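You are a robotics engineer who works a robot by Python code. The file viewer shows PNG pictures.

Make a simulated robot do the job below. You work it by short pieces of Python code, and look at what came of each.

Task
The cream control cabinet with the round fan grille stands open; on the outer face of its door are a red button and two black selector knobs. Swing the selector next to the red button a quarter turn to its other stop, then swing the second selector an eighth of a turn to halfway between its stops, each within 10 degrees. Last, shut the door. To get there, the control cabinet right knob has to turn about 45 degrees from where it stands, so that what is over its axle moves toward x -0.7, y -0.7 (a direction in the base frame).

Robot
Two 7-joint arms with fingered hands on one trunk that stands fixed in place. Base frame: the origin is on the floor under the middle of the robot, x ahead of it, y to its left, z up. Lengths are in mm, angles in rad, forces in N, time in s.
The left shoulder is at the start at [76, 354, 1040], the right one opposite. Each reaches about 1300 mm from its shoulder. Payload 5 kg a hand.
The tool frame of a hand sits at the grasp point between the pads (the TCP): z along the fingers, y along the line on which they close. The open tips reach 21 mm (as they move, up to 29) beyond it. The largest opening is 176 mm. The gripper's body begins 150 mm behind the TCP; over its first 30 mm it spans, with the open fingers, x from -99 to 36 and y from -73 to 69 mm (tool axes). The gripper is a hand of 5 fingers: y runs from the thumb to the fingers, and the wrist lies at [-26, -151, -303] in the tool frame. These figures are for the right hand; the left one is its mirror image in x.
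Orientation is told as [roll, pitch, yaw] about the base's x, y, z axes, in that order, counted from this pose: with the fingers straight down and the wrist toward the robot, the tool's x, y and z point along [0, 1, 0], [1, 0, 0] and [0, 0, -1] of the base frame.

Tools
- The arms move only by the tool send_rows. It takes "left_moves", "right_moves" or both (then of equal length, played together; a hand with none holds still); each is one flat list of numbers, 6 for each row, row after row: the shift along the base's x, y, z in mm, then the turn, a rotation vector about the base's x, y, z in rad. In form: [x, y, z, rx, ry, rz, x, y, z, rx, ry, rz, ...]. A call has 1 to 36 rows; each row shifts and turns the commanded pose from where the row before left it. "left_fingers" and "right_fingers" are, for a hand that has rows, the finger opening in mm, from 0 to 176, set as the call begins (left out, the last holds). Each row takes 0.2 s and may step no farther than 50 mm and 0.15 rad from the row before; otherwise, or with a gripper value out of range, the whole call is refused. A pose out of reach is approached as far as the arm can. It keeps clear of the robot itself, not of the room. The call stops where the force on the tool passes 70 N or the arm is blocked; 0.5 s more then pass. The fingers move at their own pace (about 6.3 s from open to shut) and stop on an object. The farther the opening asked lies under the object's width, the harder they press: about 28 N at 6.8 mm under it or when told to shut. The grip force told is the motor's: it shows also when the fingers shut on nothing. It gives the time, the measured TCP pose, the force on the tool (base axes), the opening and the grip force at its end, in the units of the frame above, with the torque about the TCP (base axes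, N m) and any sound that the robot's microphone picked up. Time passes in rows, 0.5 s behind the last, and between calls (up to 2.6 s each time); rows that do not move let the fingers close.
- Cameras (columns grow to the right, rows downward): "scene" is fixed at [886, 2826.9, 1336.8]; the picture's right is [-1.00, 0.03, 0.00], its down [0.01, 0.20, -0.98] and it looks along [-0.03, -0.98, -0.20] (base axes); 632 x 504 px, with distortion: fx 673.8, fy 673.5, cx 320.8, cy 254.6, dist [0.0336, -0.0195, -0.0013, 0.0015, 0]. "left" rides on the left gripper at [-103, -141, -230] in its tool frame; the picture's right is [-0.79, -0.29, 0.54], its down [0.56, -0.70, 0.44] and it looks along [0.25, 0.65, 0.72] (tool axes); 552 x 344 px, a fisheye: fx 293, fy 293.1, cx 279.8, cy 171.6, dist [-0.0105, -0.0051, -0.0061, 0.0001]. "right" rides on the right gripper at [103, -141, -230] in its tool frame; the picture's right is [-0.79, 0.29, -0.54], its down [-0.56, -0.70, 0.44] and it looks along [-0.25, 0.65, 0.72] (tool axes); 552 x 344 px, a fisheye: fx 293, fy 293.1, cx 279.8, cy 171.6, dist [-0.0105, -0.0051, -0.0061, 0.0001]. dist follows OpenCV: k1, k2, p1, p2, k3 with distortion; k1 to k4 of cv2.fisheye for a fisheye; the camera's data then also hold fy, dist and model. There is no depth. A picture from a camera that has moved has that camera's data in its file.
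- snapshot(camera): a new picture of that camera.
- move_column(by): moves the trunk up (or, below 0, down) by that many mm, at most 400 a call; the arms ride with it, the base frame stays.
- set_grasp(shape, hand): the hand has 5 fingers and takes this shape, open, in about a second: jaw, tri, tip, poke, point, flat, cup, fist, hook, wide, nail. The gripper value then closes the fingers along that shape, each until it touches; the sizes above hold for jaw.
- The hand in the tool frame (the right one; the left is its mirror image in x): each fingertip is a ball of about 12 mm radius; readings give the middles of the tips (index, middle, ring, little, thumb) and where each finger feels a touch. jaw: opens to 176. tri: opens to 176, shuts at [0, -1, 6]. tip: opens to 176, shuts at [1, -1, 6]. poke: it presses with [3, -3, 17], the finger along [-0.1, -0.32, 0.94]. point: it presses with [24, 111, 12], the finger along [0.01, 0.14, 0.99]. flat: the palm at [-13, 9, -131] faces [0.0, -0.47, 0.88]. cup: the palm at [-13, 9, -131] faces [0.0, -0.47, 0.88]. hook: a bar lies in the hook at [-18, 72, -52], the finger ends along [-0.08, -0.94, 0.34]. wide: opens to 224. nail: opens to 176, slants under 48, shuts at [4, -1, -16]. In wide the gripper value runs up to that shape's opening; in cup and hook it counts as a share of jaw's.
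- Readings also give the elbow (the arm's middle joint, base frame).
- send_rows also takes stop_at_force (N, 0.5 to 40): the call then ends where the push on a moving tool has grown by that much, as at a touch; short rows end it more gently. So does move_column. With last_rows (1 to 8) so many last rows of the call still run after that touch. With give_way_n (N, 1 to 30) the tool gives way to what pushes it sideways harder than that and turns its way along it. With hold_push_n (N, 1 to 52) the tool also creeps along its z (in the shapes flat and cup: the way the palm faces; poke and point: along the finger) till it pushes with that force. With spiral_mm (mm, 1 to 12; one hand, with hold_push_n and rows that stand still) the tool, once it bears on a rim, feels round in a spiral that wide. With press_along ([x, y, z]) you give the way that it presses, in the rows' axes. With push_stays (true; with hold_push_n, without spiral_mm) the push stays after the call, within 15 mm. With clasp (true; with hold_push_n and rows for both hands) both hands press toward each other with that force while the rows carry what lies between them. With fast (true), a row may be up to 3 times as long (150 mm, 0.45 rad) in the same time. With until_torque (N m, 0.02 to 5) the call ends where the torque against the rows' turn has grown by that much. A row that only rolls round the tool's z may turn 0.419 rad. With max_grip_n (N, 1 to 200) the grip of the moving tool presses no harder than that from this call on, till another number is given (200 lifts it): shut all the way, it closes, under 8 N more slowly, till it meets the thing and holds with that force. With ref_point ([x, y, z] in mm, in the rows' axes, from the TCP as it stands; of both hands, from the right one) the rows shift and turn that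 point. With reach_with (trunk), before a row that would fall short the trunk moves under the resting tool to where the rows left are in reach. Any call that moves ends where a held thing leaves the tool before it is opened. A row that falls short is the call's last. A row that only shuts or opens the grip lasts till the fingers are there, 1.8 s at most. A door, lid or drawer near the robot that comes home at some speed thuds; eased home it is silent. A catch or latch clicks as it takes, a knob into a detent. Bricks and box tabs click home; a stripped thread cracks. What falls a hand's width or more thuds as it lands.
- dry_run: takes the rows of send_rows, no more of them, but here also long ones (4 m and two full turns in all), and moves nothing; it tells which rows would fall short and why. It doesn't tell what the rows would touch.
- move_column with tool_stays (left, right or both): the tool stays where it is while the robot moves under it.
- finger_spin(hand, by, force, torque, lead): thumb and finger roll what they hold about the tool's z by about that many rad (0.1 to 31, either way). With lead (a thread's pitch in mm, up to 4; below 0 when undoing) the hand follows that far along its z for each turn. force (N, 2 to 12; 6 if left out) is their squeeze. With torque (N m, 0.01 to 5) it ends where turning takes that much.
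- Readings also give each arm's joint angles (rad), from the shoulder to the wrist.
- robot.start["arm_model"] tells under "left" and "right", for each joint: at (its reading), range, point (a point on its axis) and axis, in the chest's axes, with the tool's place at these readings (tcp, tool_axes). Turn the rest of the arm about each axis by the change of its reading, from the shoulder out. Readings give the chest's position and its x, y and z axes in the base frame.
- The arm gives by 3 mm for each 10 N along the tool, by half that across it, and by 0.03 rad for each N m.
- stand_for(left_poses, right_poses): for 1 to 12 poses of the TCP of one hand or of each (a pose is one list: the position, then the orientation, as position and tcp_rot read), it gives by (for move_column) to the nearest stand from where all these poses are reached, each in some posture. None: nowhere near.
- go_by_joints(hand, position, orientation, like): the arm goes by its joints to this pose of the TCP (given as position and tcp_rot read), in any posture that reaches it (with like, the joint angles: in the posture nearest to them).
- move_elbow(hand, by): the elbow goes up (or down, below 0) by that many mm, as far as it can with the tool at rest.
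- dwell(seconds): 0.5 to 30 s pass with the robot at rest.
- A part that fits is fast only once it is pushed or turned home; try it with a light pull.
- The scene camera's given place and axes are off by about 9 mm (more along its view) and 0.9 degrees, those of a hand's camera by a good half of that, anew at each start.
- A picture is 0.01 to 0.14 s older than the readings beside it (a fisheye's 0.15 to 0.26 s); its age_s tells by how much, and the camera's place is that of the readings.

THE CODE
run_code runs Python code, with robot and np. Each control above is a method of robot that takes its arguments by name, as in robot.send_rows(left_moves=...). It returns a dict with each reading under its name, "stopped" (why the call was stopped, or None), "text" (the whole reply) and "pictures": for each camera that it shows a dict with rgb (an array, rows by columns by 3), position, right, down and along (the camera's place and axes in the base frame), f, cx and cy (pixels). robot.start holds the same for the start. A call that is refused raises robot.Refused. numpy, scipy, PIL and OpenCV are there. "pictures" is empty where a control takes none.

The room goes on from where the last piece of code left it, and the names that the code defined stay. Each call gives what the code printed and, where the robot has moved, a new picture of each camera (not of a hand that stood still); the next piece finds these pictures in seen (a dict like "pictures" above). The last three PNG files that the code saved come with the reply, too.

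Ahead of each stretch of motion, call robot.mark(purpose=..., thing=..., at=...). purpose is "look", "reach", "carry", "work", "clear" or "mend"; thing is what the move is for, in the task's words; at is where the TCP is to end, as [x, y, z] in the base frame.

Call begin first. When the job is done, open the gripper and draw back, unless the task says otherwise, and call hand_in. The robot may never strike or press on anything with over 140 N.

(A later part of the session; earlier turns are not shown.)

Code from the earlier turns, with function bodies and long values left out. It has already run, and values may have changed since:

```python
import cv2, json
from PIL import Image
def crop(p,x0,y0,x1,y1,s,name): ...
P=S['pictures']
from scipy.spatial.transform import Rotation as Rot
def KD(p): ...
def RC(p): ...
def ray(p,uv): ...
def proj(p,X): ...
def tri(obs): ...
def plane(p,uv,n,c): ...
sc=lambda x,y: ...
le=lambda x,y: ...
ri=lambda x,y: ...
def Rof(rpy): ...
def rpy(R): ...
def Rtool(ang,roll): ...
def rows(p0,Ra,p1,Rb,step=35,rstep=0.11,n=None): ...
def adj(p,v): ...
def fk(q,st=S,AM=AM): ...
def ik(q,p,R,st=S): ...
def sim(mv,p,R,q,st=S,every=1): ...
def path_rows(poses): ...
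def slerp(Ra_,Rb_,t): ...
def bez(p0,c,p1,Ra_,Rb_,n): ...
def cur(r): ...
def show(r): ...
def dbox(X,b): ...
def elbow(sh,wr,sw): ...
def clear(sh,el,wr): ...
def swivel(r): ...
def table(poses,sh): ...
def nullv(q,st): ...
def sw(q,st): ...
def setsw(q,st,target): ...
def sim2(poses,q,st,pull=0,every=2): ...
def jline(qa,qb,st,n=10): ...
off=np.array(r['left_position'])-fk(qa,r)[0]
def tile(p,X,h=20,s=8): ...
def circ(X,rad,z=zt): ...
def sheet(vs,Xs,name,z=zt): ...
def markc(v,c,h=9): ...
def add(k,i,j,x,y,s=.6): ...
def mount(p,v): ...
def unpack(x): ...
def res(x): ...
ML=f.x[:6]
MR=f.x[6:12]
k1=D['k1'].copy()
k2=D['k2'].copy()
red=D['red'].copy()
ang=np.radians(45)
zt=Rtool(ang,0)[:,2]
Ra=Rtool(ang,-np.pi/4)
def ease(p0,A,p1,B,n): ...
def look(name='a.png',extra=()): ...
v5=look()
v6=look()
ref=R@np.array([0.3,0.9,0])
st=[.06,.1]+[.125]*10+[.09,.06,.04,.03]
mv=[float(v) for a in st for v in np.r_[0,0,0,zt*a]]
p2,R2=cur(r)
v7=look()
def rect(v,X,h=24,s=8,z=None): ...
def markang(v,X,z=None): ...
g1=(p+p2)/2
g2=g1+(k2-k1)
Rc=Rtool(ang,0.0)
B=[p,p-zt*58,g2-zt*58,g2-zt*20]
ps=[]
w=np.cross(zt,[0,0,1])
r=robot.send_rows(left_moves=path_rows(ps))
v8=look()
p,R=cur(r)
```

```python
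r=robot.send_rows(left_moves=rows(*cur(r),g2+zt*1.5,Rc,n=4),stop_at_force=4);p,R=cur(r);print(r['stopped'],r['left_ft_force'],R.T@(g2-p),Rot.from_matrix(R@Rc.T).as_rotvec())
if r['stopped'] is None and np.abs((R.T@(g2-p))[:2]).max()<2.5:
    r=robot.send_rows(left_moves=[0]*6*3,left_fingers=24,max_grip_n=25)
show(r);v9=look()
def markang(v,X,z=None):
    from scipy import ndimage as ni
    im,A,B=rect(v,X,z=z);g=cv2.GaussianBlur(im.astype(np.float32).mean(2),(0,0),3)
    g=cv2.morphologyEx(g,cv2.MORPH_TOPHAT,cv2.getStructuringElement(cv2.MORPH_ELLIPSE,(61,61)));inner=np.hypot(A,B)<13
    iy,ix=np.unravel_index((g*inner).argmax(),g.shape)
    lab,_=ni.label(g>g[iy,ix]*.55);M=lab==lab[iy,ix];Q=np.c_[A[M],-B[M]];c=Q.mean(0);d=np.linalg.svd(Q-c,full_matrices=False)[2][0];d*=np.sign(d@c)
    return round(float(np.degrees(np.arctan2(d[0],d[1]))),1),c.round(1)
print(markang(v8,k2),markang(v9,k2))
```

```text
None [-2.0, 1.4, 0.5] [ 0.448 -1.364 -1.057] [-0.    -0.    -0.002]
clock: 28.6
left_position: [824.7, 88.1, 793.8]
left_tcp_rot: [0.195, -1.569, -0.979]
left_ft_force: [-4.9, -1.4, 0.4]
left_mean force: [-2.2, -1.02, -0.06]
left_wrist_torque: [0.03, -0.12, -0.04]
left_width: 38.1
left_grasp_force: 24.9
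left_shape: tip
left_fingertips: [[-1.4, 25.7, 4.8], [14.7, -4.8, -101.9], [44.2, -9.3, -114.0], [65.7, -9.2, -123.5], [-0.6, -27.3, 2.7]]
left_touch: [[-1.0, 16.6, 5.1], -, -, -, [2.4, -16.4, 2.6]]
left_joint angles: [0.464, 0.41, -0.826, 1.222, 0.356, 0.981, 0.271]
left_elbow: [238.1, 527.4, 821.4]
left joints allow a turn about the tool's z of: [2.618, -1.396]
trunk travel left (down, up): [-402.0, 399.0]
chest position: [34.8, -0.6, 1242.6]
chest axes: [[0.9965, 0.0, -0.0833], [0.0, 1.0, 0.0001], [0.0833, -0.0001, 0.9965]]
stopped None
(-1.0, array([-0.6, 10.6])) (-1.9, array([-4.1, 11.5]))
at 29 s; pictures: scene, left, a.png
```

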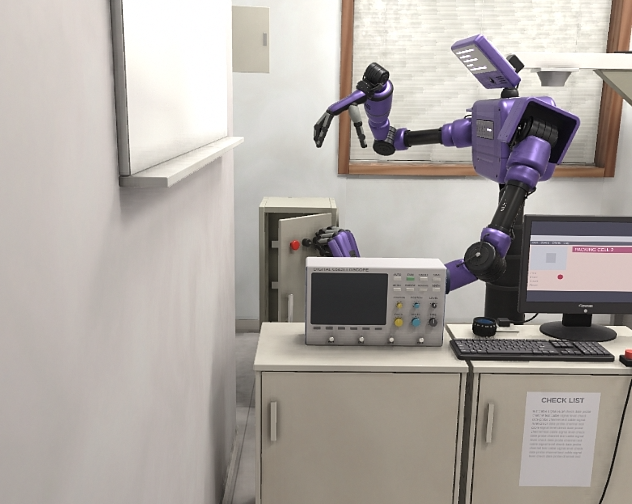

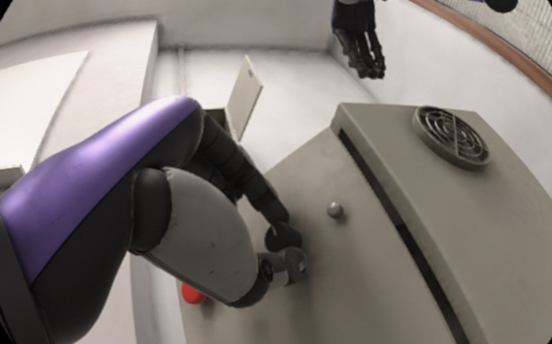

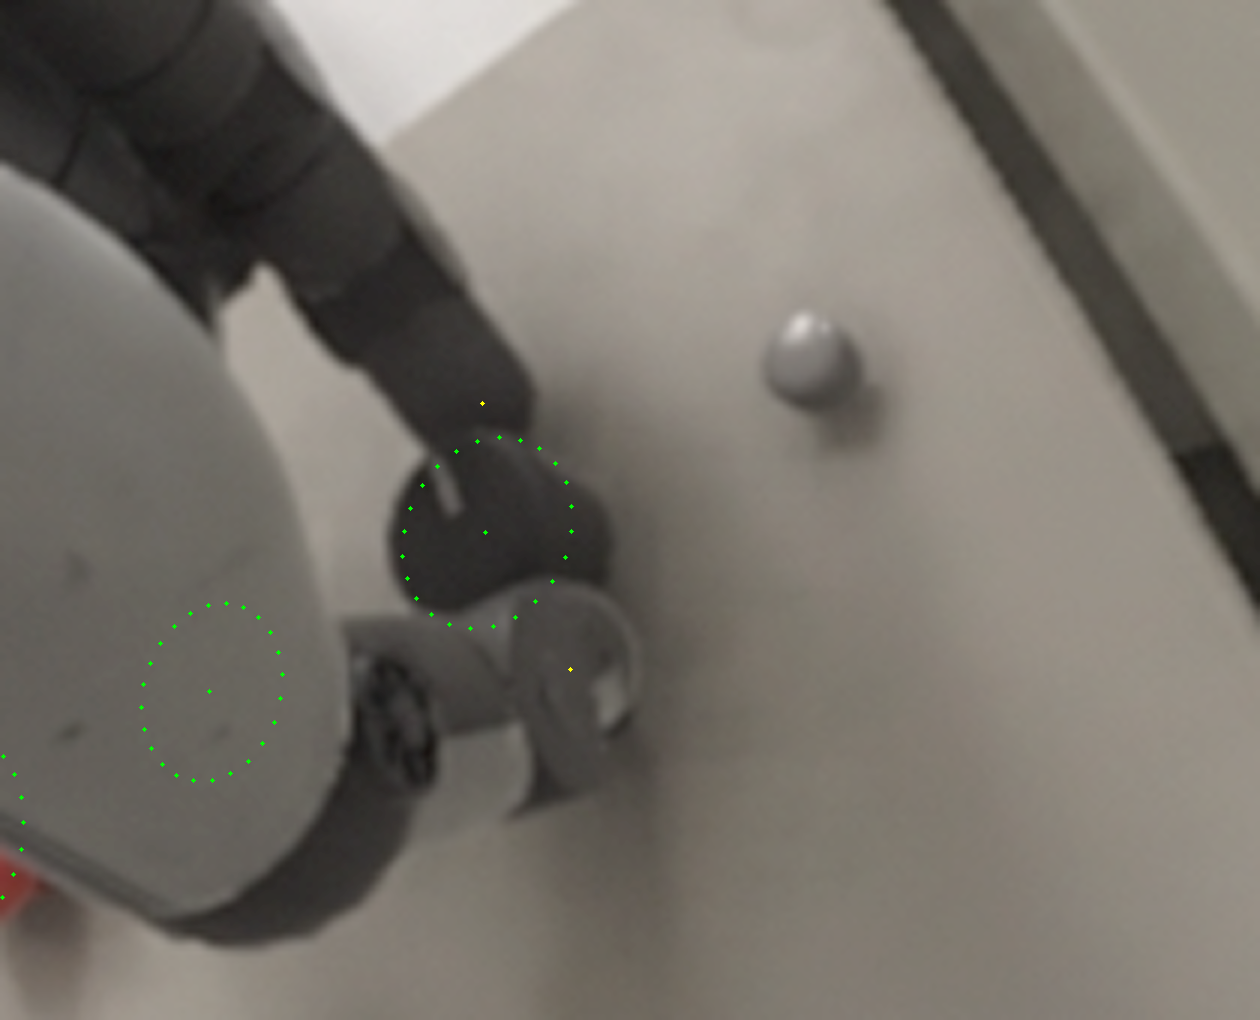

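```python
p,R=cur(r);ref=R@np.array([1.2,0.3,0])
robot.mark(purpose='work',thing='second selector',at=[float(v) for v in p])
st=[.06,.1,.125,.125,.125,.12,.09,.05,.02]
mv=[float(v) for a in st for v in np.r_[0,0,0,zt*a]]
r=robot.send_rows(left_moves=mv,until_torque=0.45,ref_point=[float(v) for v in ref]);show(r);print(swivel(r))
p2,R2=cur(r);print('turned',np.degrees(Rot.from_matrix(R2@R.T).as_rotvec()@zt))
v10=look();print(markang(v10,k2),markang(v10,k1))
Image.fromarray(np.hstack([rect(v10,X)[0] for X in(k1,k2)])).save('b.png')
```

```text
clock: 30.9
left_position: [825.9, 90.1, 793.2]
left_tcp_rot: [1.57, -0.761, -2.352]
left_ft_force: [-3.0, 0.6, 0.1]
left_wrist_torque: [0.01, 0.0, -0.14]
left_width: 36.2
left_grasp_force: 25.0
left_shape: tip
left_fingertips: [[-2.0, 27.0, 4.4], [14.7, -4.6, -103.0], [43.7, -6.9, -114.8], [64.3, -8.3, -123.8], [0.0, -26.5, 4.7]]
left_touch: [[0.5, 18.1, 5.5], -, -, -, [2.1, -16.0, 3.4]]
left_joint angles: [0.646, 0.522, -0.949, 1.176, -0.024, 1.063, -0.052]
left_elbow: [300.7, 576.6, 881.5]
left joints allow a turn about the tool's z of: [1.745, -2.269]
trunk travel left (down, up): [-402.0, 399.0]
chest position: [34.9, -0.4, 1243.0]
chest axes: [[0.9965, 0.0, -0.0832], [0.0, 1.0, -0.0001], [0.0832, 0.0001, 0.9965]]
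stopped None
(np.float64(-28.268328396143048), (np.float64(165.01058953365452), 'mon'))
turned 46.377946134318066
(42.9, array([ 5.4, 11.8])) (133.2, array([ 7.9, -6.5]))
at 31 s; pictures: scene, left, a.png, b.png
```

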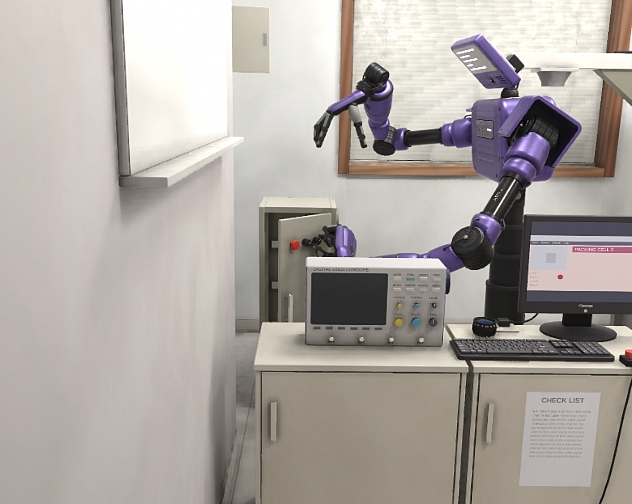

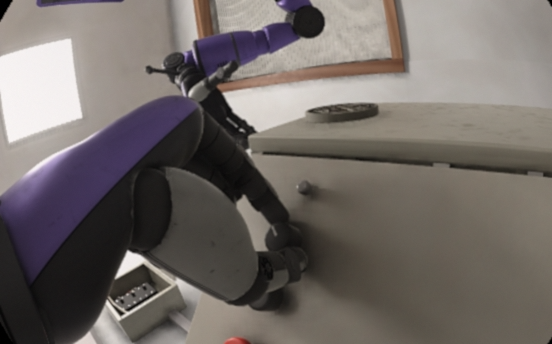

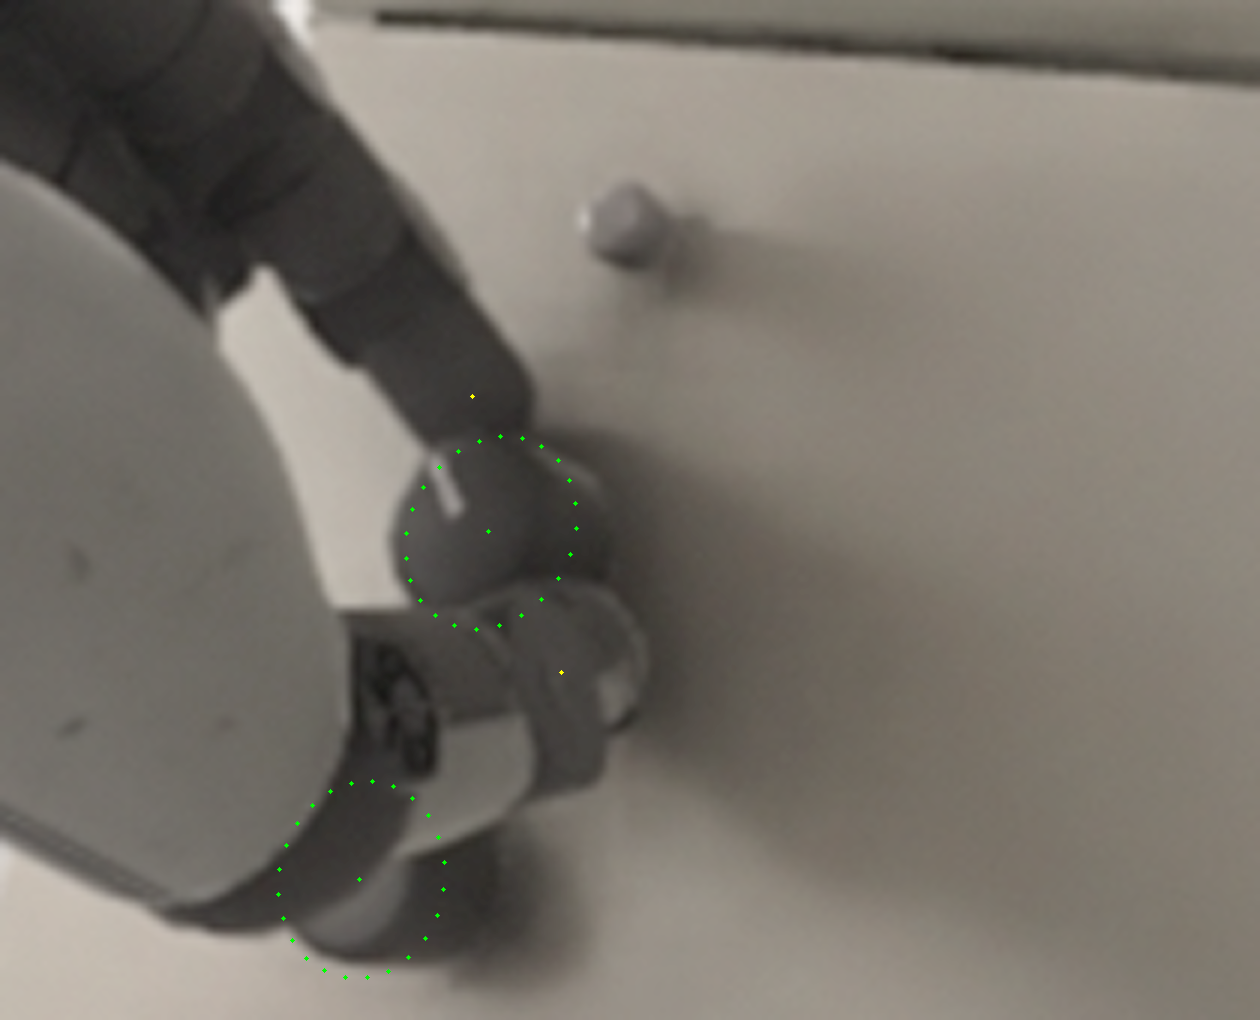

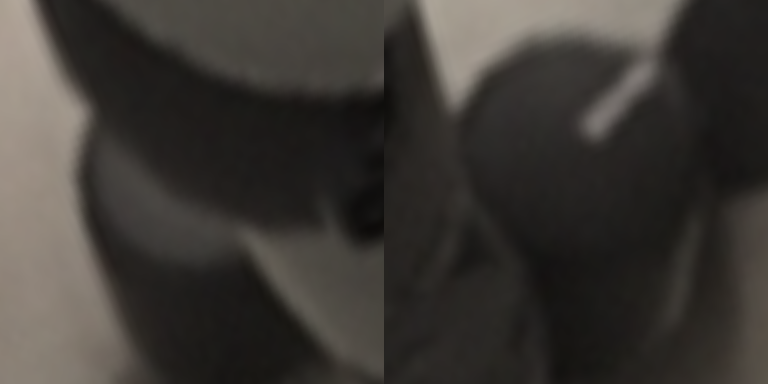

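```python
H=np.array([773.5,2.5,0])
def Rpush(a):
    R_=Rtool(np.radians(a),np.radians(-5));lf=Rtool(np.radians(a),0)[:,0]
    return Rot.from_rotvec(lf*np.radians(10)).as_matrix()@R_
def dpose(th,gap=0,rr=175):
    t=np.radians(th);R_=Rpush(27+18*th/45)
    c=H+rr*np.array([np.cos(t),np.sin(t),0])+(12+gap)*np.array([-np.sin(t),np.cos(t),0])+[0,0,860]
    return c-R_@np.array([-4,1,6]),R_
p,R=cur(r);pe,Re=dpose(45,55);print(pe,Re[:,2])
B=[p,p-zt*65,pe-zt*25,pe];ps=[]
for t in np.linspace(0,1,13):
    s=np.clip((t-.1)/.9,0,1);s=s*s*(3-2*s)
    ps.append(((1-t)**3*B[0]+3*t*(1-t)**2*B[1]+3*t*t*(1-t)*B[2]+t**3*B[3],slerp(R,Re,s)))
print([(round((a-p)@zt),round((a-p)@w),round((a-p)[2])) for a,_ in ps])
push=[dpose(45,20)]+[dpose(t) for t in np.arange(45,-8,-5)]
sim2([(a-off,b) for a,b in ps+push],np.array(r['left_joint angles']),r,every=4)
d=robot.dry_run(left_moves=path_rows(ps+push))['text'];print(d);assert d.startswith('every row')
robot.mark(purpose='clear',thing='second selector',at=[float(v) for v in p-zt*30])
r=robot.send_rows(left_moves=[0]*6,left_fingers=50);assert r['left_fingertips'][0][1]-r['left_fingertips'][4][1]>70
robot.mark(purpose='reach',thing='control cabinet door',at=[float(v) for v in dpose(45)[0]])
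r=robot.send_rows(left_moves=path_rows(ps));print(r['stopped'])
r=robot.set_grasp(shape='poke',hand='left');show(r);print(swivel(r))
v11=look();print(markang(v11,k1),markang(v11,k2))
Image.fromarray(np.hstack([rect(v11,X)[0] for X in(k1,k2)])).save('b.png')
```

```text
[848.28  180.719 859.718] [ 0.696 -0.696 -0.174]
[(0, 0, 0), (-15, -2, 1), (-28, -6, 5), (-38, -12, 10), (-47, -21, 17), (-53, -30, 25), (-58, -40, 33), (-60, -50, 41), (-61, -59, 49), (-60, -67, 56), (-58, -74, 62), (-54, -78, 65), (-48, -80, 67)]
3 [795. 137. 821.] el [263. 622. 882.] sw -26 106 mon [ 0.57  0.62 -0.91  1.32  0.08  1.01  0.04]
7 [812. 174. 853.] el [228. 642. 877.] sw -27 75 mon [ 0.49  0.67 -0.83  1.46  0.35  0.81  0.27]
11 [836. 180. 870.] el [221. 639. 871.] sw -30 77 mon [ 0.46  0.66 -0.78  1.53  0.5   0.64  0.36]
15 [896. 119. 870.] el [299. 587. 881.] sw -31 154 mon [ 0.64  0.54 -0.9   1.32  0.45  0.69  0.47]
19 [927.  65. 870.] el [366. 542. 911.] sw -28 227 osc [ 0.81  0.45 -1.04  1.09  0.37  0.82  0.65]
23 [937.   5. 870.] el [416. 480. 936.] sw -25 278 osc [ 0.93  0.32 -1.15  0.86  0.31  0.97  0.79]
every row is in reach
left fingertips at the last pose, as now bent (base frame): [[955.0, -2.0, 887.0], [921.0, 105.0, 873.0], [941.0, 129.0, 870.0], [956.0, 146.0, 868.0], [949.0, 6.0, 835.0]]
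None
clock: 37.2
left_position: [850.0, 182.4, 861.3]
left_tcp_rot: [-0.429, -1.371, -0.343]
left_ft_force: [-0.9, 1.4, -0.1]
left_wrist_torque: [-0.03, -0.07, 0.03]
left_width: 0.1
left_grasp_force: 0.0
left_shape: poke
left_fingertips: [[-3.2, 5.2, 7.1], [16.0, -7.1, -73.5], [44.5, -12.8, -89.6], [65.5, -14.0, -98.4], [-19.2, -2.8, -64.1]]
left_joint angles: [0.457, 0.649, -0.759, 1.52, 0.475, 0.644, 0.375]
left_elbow: [215.5, 635.3, 871.6]
trunk travel left (down, up): [-402.0, 399.0]
chest position: [34.9, -0.3, 1243.0]
chest axes: [[0.9965, 0.0, -0.0832], [0.0, 1.0, -0.0002], [0.0832, 0.0002, 0.9965]]
stopped None
(np.float64(-31.386718921548244), (np.float64(80.24844998486171), 'mon'))
(89.1, array([4.9, 3.6])) (45.5, array([1.5, 9.1]))
at 37 s; pictures: scene, left, a.png, b.png
```

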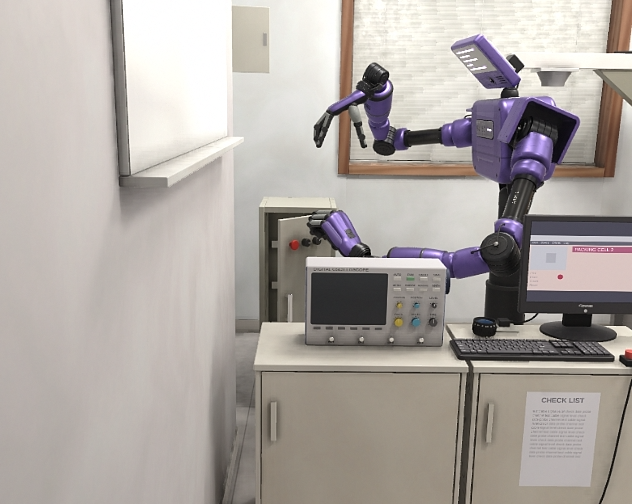

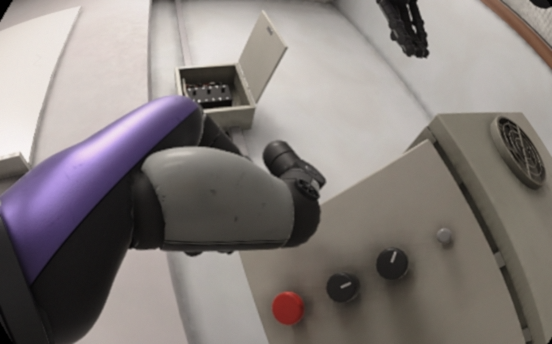

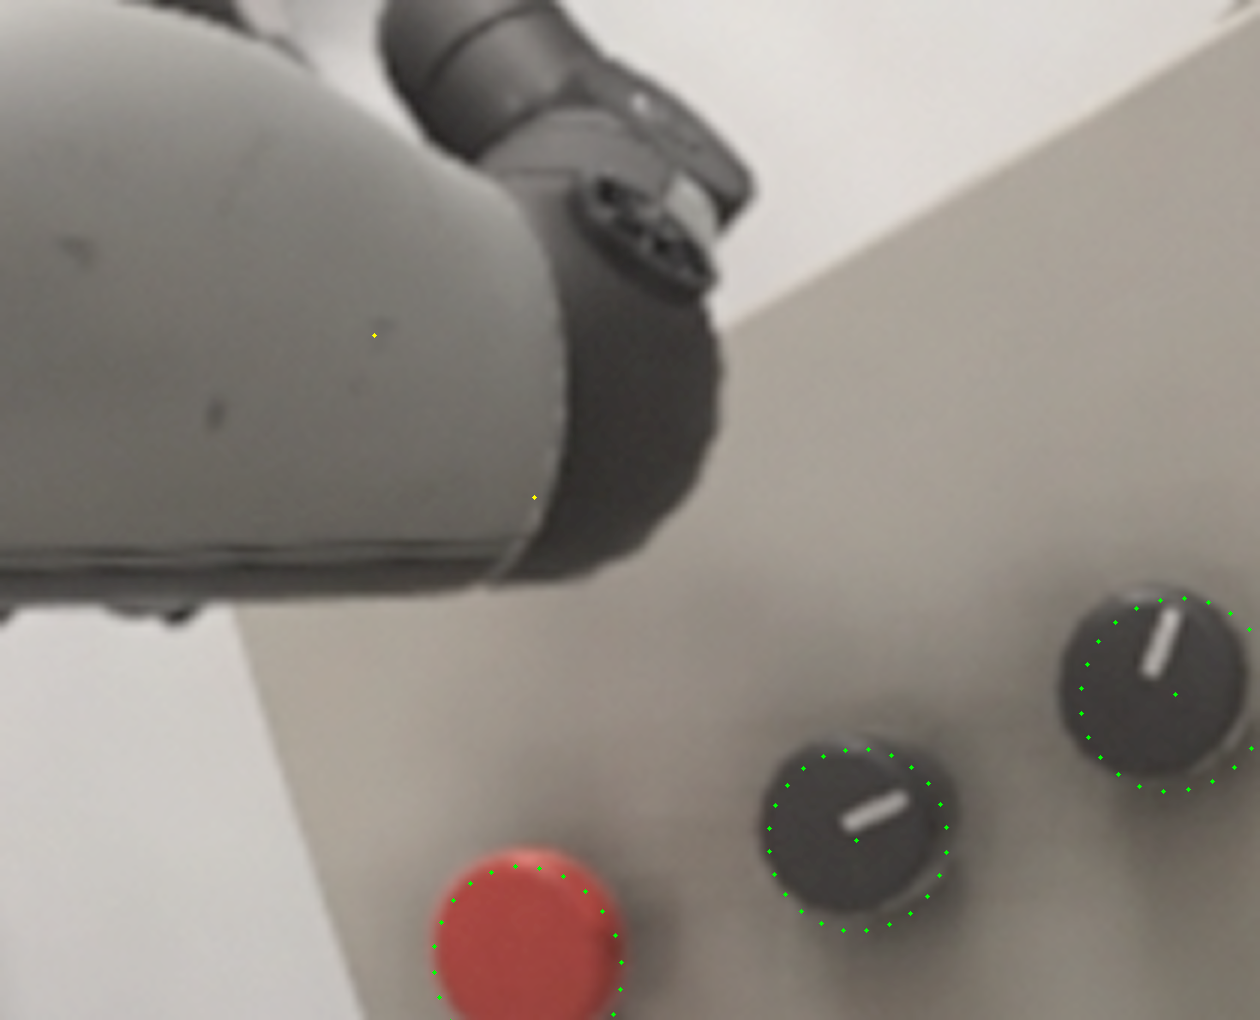

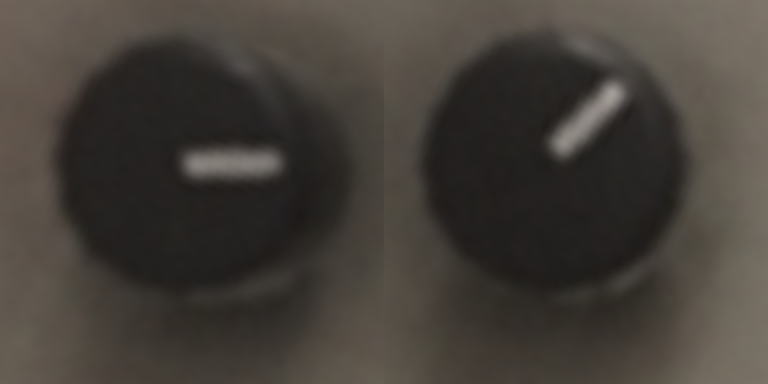

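```python
def shift(a,b,box):
    x0,y0,x1,y1=box;return np.round(cv2.phaseCorrelate(a[y0:y1,x0:x1].mean(2),b[y0:y1,x0:x1].mean(2))[0],2)
print('monitor shift',shift(P['scene']['rgb'],seen['scene']['rgb'],(528,225,630,335)))
p,R=cur(r)
robot.mark(purpose='work',thing='control cabinet door',at=[float(v) for v in dpose(0)[0]])
ps=[(p,R),dpose(45,38),dpose(45,20),dpose(45,9),dpose(45,3)]+[dpose(t) for t in (44.3,42.5,40,37,33.5,30,26.5,23,19.5,16,13,10.5,8.5)]
r=robot.send_rows(left_moves=path_rows(ps));show(r);print(dpose(8.5)[0],swivel(r))
v12=mount(robot.snapshot(camera='right')['pictures']['right'],MR);crop(v12,60,50,260,210,6,'a.png')
```

```text
monitor shift [-0.01 -0.01]
clock: 41.1
left_position: [945.3, 43.5, 860.0]
left_tcp_rot: [-0.509, -1.384, -0.529]
left_ft_force: [0.4, 1.0, 0.8]
left_wrist_torque: [0.05, 0.02, 0.04]
left_width: 0.1
left_grasp_force: 0.1
left_shape: poke
left_fingertips: [[-2.9, 2.8, 5.0], [16.2, -6.8, -81.5], [44.3, -11.8, -97.0], [64.7, -14.5, -107.9], [-11.7, -5.7, -71.3]]
left_joint angles: [0.852, 0.386, -1.058, 0.972, 0.326, 0.908, 0.707]
left_elbow: [385.8, 514.0, 919.3]
left joints allow a turn about the tool's z of: [3.491, -1.571]
trunk travel left (down, up): [-402.0, 399.0]
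chest position: [34.8, -0.3, 1242.5]
chest axes: [[0.9965, 0.0, -0.0833], [0.0, 1.0, -0.0002], [0.0833, 0.0002, 0.9965]]
stopped None
[945.058  47.505 859.718] (np.float64(-28.021212959075996), (np.float64(249.1780698250292), 'osc'))
at 41 s; pictures: scene, left, a.png
```

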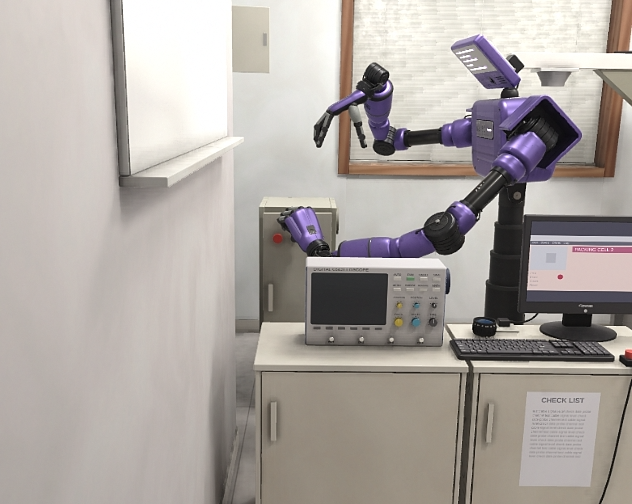

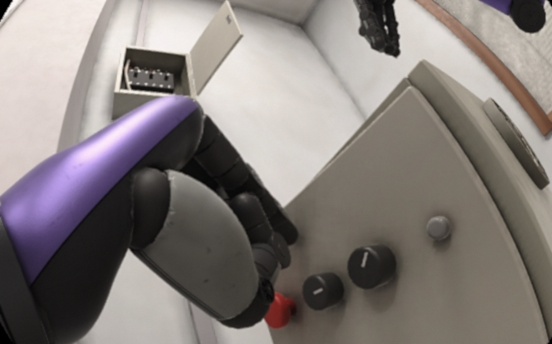

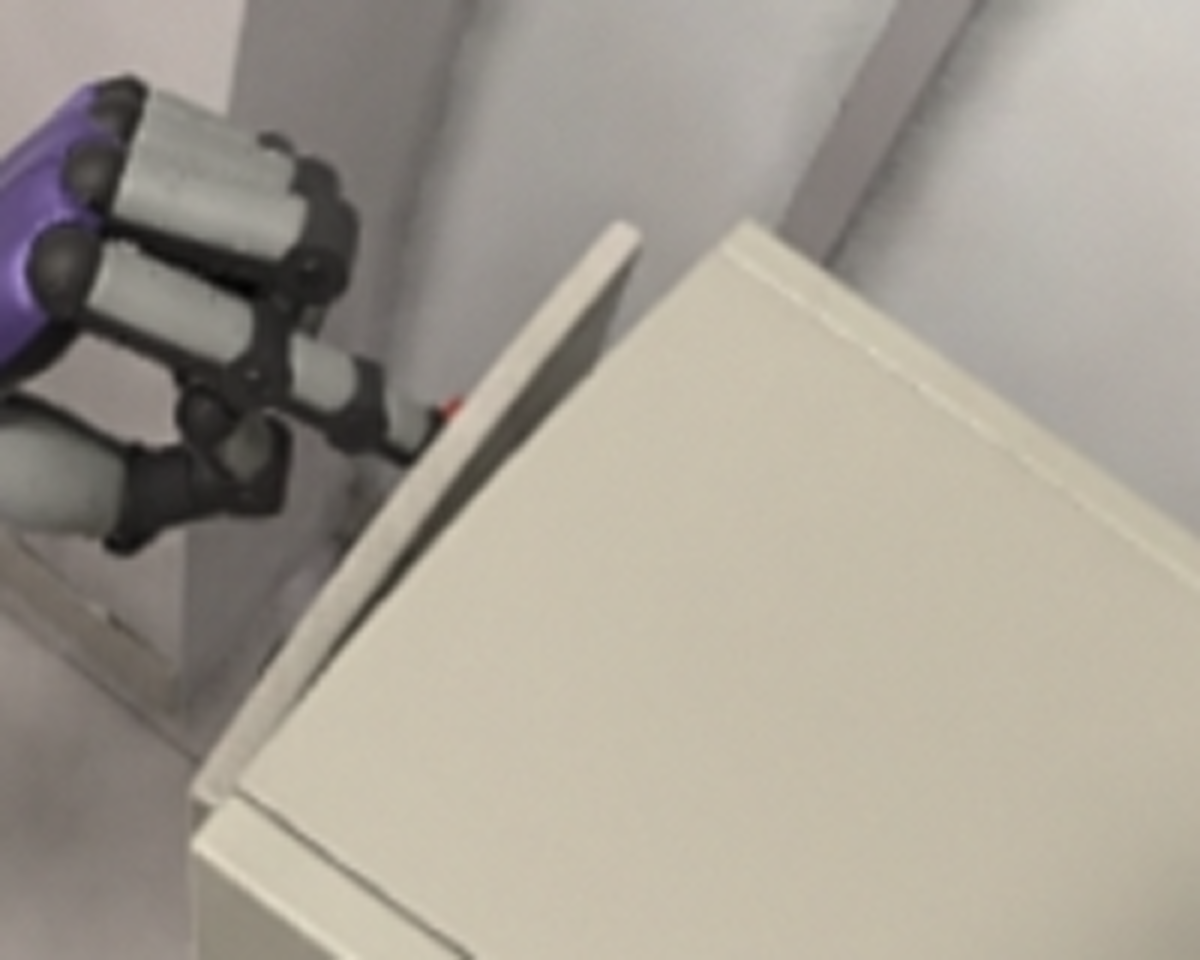

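```python
ps=[dpose(t) for t in np.arange(8.5,-4.1,-.9)]
r=robot.send_rows(left_moves=path_rows(ps),stop_at_force=10);show(r)
v13=mount(robot.snapshot(camera='right')['pictures']['right'],MR);crop(v13,60,50,260,210,6,'a.png')
q=lambda x,y:(60+(x+.5)/6-.5,50+(y+.5)/6-.5)
a,b=plane(v12,q(618,220),[0,0,1],896),plane(v12,q(190,790),[0,0,1],896);print(a,b,np.degrees(np.arctan2(*(a-b)[1::-1])))
```

```text
clock: 43.7
left_position: [948.6, 28.6, 859.9]
left_tcp_rot: [-0.5, -1.389, -0.595]
left_ft_force: [-0.9, 4.3, 0.6]
left_wrist_torque: [0.0, 0.02, -0.01]
left_width: 0.1
left_grasp_force: 0.1
left_shape: poke
left_fingertips: [[-3.4, 2.1, 5.2], [16.2, -6.8, -81.5], [44.3, -11.8, -97.0], [64.7, -14.5, -107.9], [-11.7, -5.7, -71.3]]
left_touch: [[-8.0, 6.2, 19.8], -, -, -, -]
left_joint angles: [0.899, 0.34, -1.096, 0.873, 0.295, 0.977, 0.771]
left_elbow: [405.0, 488.2, 934.4]
left joints allow a turn about the tool's z of: [0.524, -1.92]
trunk travel left (down, up): [-402.0, 399.0]
chest position: [34.9, -0.2, 1242.5]
chest axes: [[0.9965, 0.0, -0.0834], [0.0, 1.0, -0.0003], [0.0834, 0.0003, 0.9965]]
stopped in row 11 (left hand): the force on the tool changed by as much as was asked; the commanded pose now lies on the row's line, as far along as the tool got
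stopped stopped in row 11 (left hand): the force on the tool changed by as much as was asked; the commanded pose now lies on the row's line, as far along as the tool got
[1061.916   30.705  896.   ] [774.638   4.659 896.   ] 5.180706391196875
at 44 s; pictures: scene, left, a.png
```

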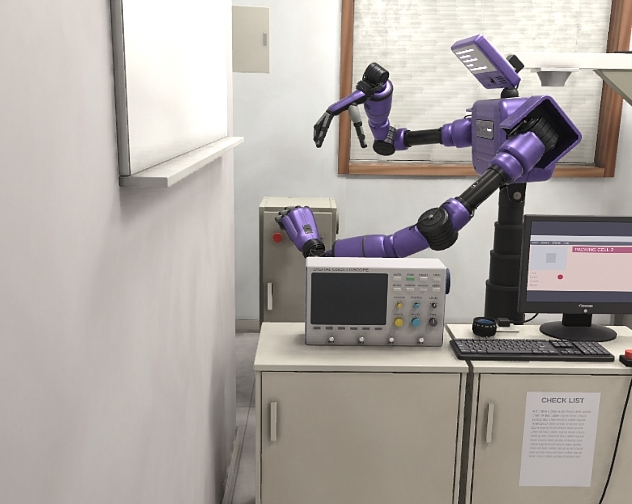

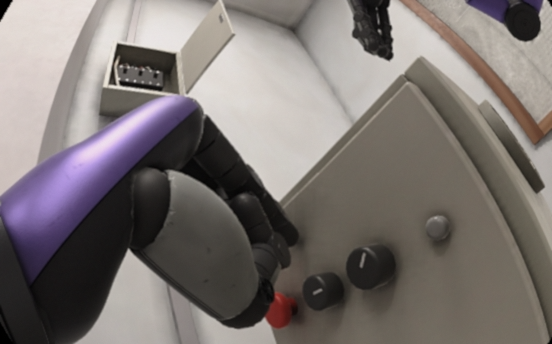

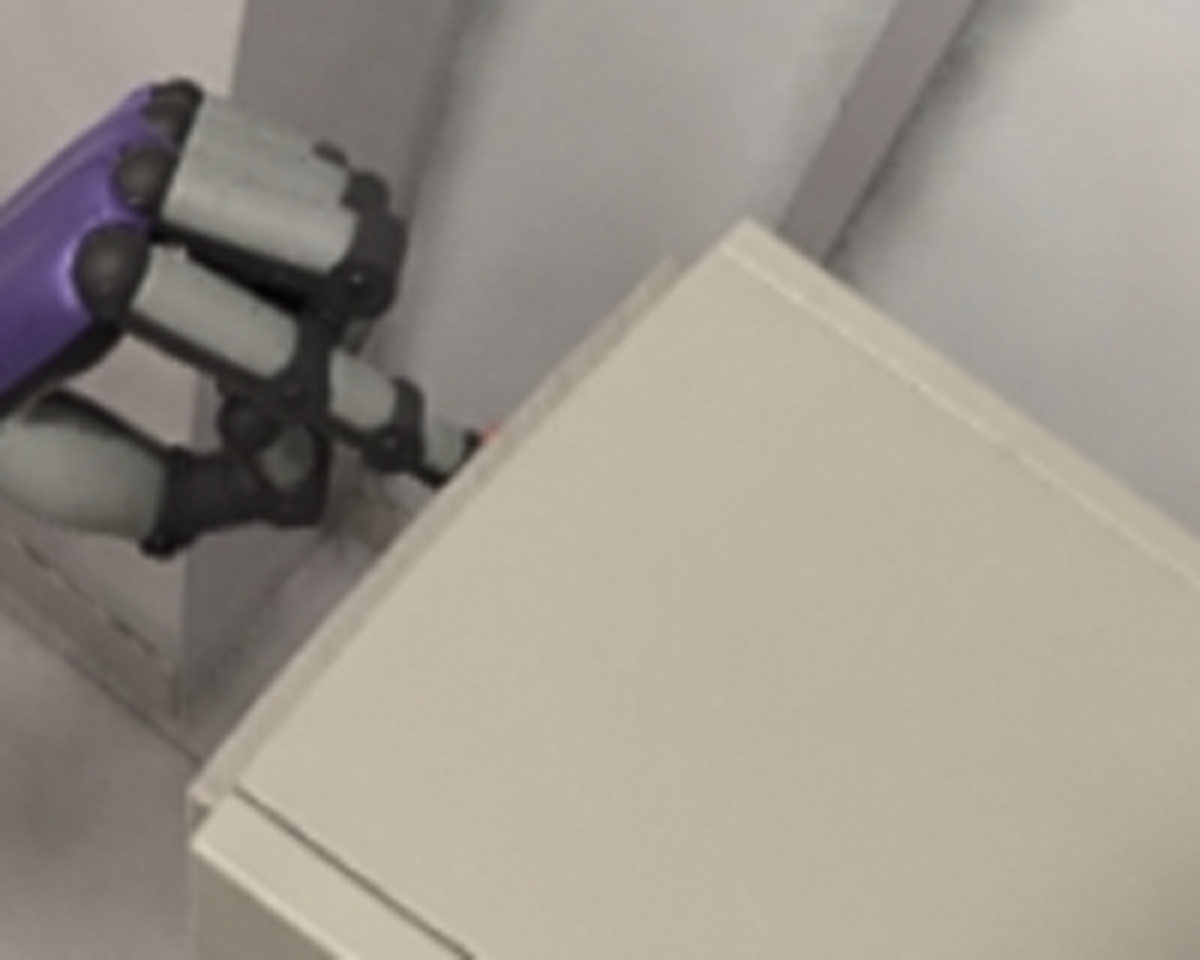

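```python
a,b=plane(v13,q(669,254),[0,0,1],896),plane(v13,q(188,790),[0,0,1],896);print('door',a,b,np.degrees(np.arctan2(*(a-b)[1::-1])))
a,b=plane(v13,q(745,218),[0,0,1],916),plane(v13,q(190,846),[0,0,1],916);print('cab',a,b,np.degrees(np.arctan2(*(a-b)[1::-1])))
p,R=cur(r);pe=p+np.array([-45,95,15])
ps=[(p+(pe-p)*s,R) for s in (0,.08,.25,.5,.75,.92,1)]
sim2([(a-off,b) for a,b in ps],np.array(r['left_joint angles']),r)
```

```text
door [1062.023    4.616  896.   ] [774.019   4.356 896.   ] 0.05175974003292055
cab [1081.878  -12.349  916.   ] [753.429 -12.31  916.   ] -0.006766136646281559
1 [925.  51. 874.] el [391. 521. 925.] sw -26 241 osc [ 0.87  0.41 -1.09  0.97  0.31  0.94  0.78]
3 [902.  99. 882.] el [367. 569. 927.] sw -23 205 osc [ 0.84  0.51 -1.07  1.08  0.32  0.94  0.79]
5 [891. 122. 886.] el [354. 590. 930.] sw -22 185 mon [ 0.82  0.56 -1.07  1.12  0.33  0.94  0.79]
at 44 s; pictures: none, as the robot has not moved
```

```python
robot.mark(purpose='clear',thing='control cabinet door',at=[float(v) for v in pe])
r=robot.send_rows(left_moves=path_rows(ps))
va=mount(robot.snapshot(camera='left')['pictures']['left'],ML)
r=robot.set_grasp(shape='jaw',hand='left');show(r)
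vb=mount(robot.snapshot(camera='left')['pictures']['left'],ML)
v14=mount(robot.snapshot(camera='right')['pictures']['right'],MR);crop(v14,60,50,260,210,6,'a.png')
Rz=Rot.from_euler('z',-45,degrees=True).as_matrix();zc=np.array([0,-1.,0])
kc=[H+Rz@(k-H) for k in(k1,k2)]
for v in(va,vb):print([markang(v,k,zc) for k in kc])
Image.fromarray(np.vstack([np.hstack([rect(v,X,z=zc)[0] for X in kc]) for v in(va,vb)])).save('b.png')
print('door edge shift',shift(v13['rgb'],v14['rgb'],(152,80,184,112)))
sN=robot.snapshot(camera='scene')['pictures']['scene']['rgb']
for n,bx in dict(monitor=(528,225,630,335),osc=(300,270,440,350),lens=(468,316,500,340)).items():print(n,shift(P['scene']['rgb'],sN,bx))
```

```text
clock: 46.3
left_position: [904.1, 121.3, 875.6]
left_tcp_rot: [-0.491, -1.389, -0.616]
left_ft_force: [0.0, -1.1, 1.0]
left_wrist_torque: [0.04, 0.02, 0.0]
left_width: 161.3
left_grasp_force: 0.0
left_shape: jaw
left_fingertips: [[-7.9, 95.0, 7.1], [18.8, 88.2, 6.5], [48.5, 88.7, 2.3], [72.2, 82.7, -25.5], [-0.5, -98.0, 5.6]]
left_joint angles: [0.831, 0.539, -1.063, 1.087, 0.302, 0.967, 0.805]
left_elbow: [358.3, 586.9, 931.5]
trunk travel left (down, up): [-402.0, 399.0]
chest position: [35.0, -0.4, 1242.5]
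chest axes: [[0.9965, 0.0, -0.0835], [0.0, 1.0, 0.0], [0.0835, 0.0, 0.9965]]
stopped None
[(90.0, array([8.6, 1.8])), (45.4, array([5.8, 7.1]))]
[(89.4, array([7.8, 3.5])), (45.2, array([5. , 8.9]))]
door edge shift [ 0.17 -0.19]
monitor [-0.01 -0.01]
osc [-0.01  0.  ]
lens [ 0.16 -0.23]
at 47 s; pictures: scene, left, a.png, b.png
```

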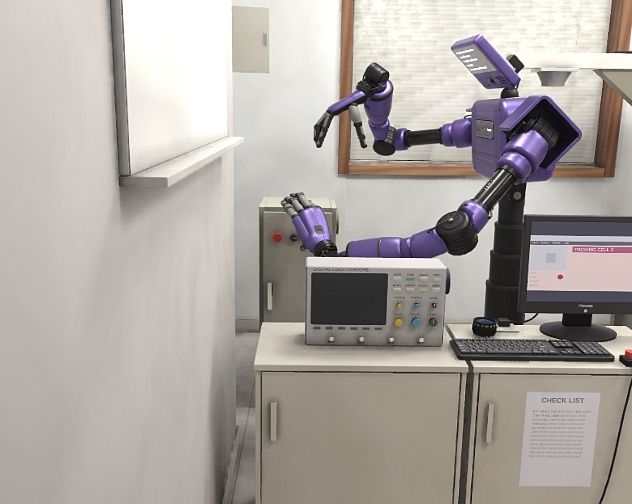

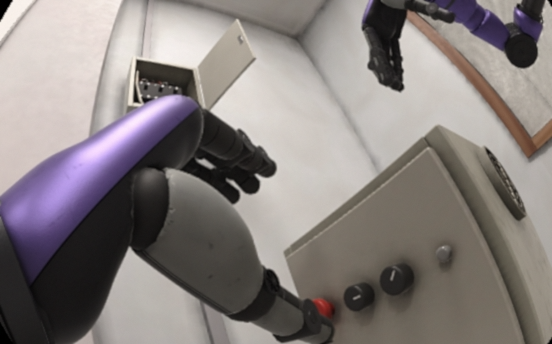

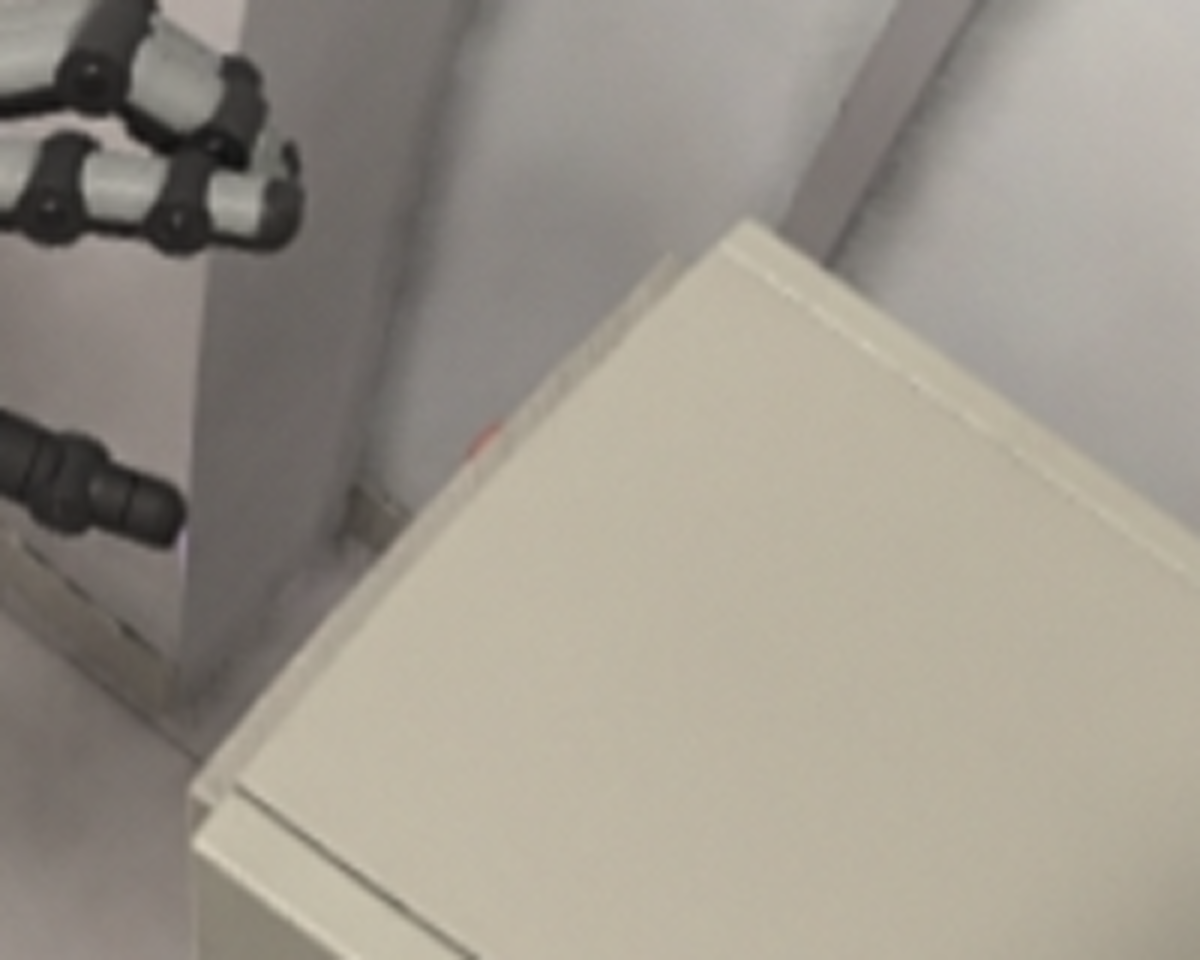

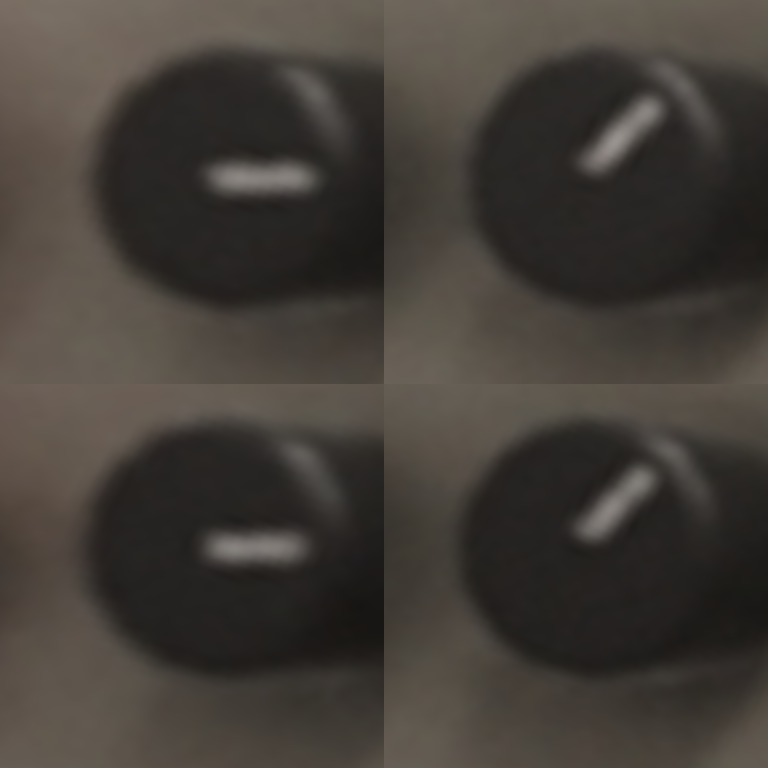

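Request:
hand_in()

```text
Handed in.
```

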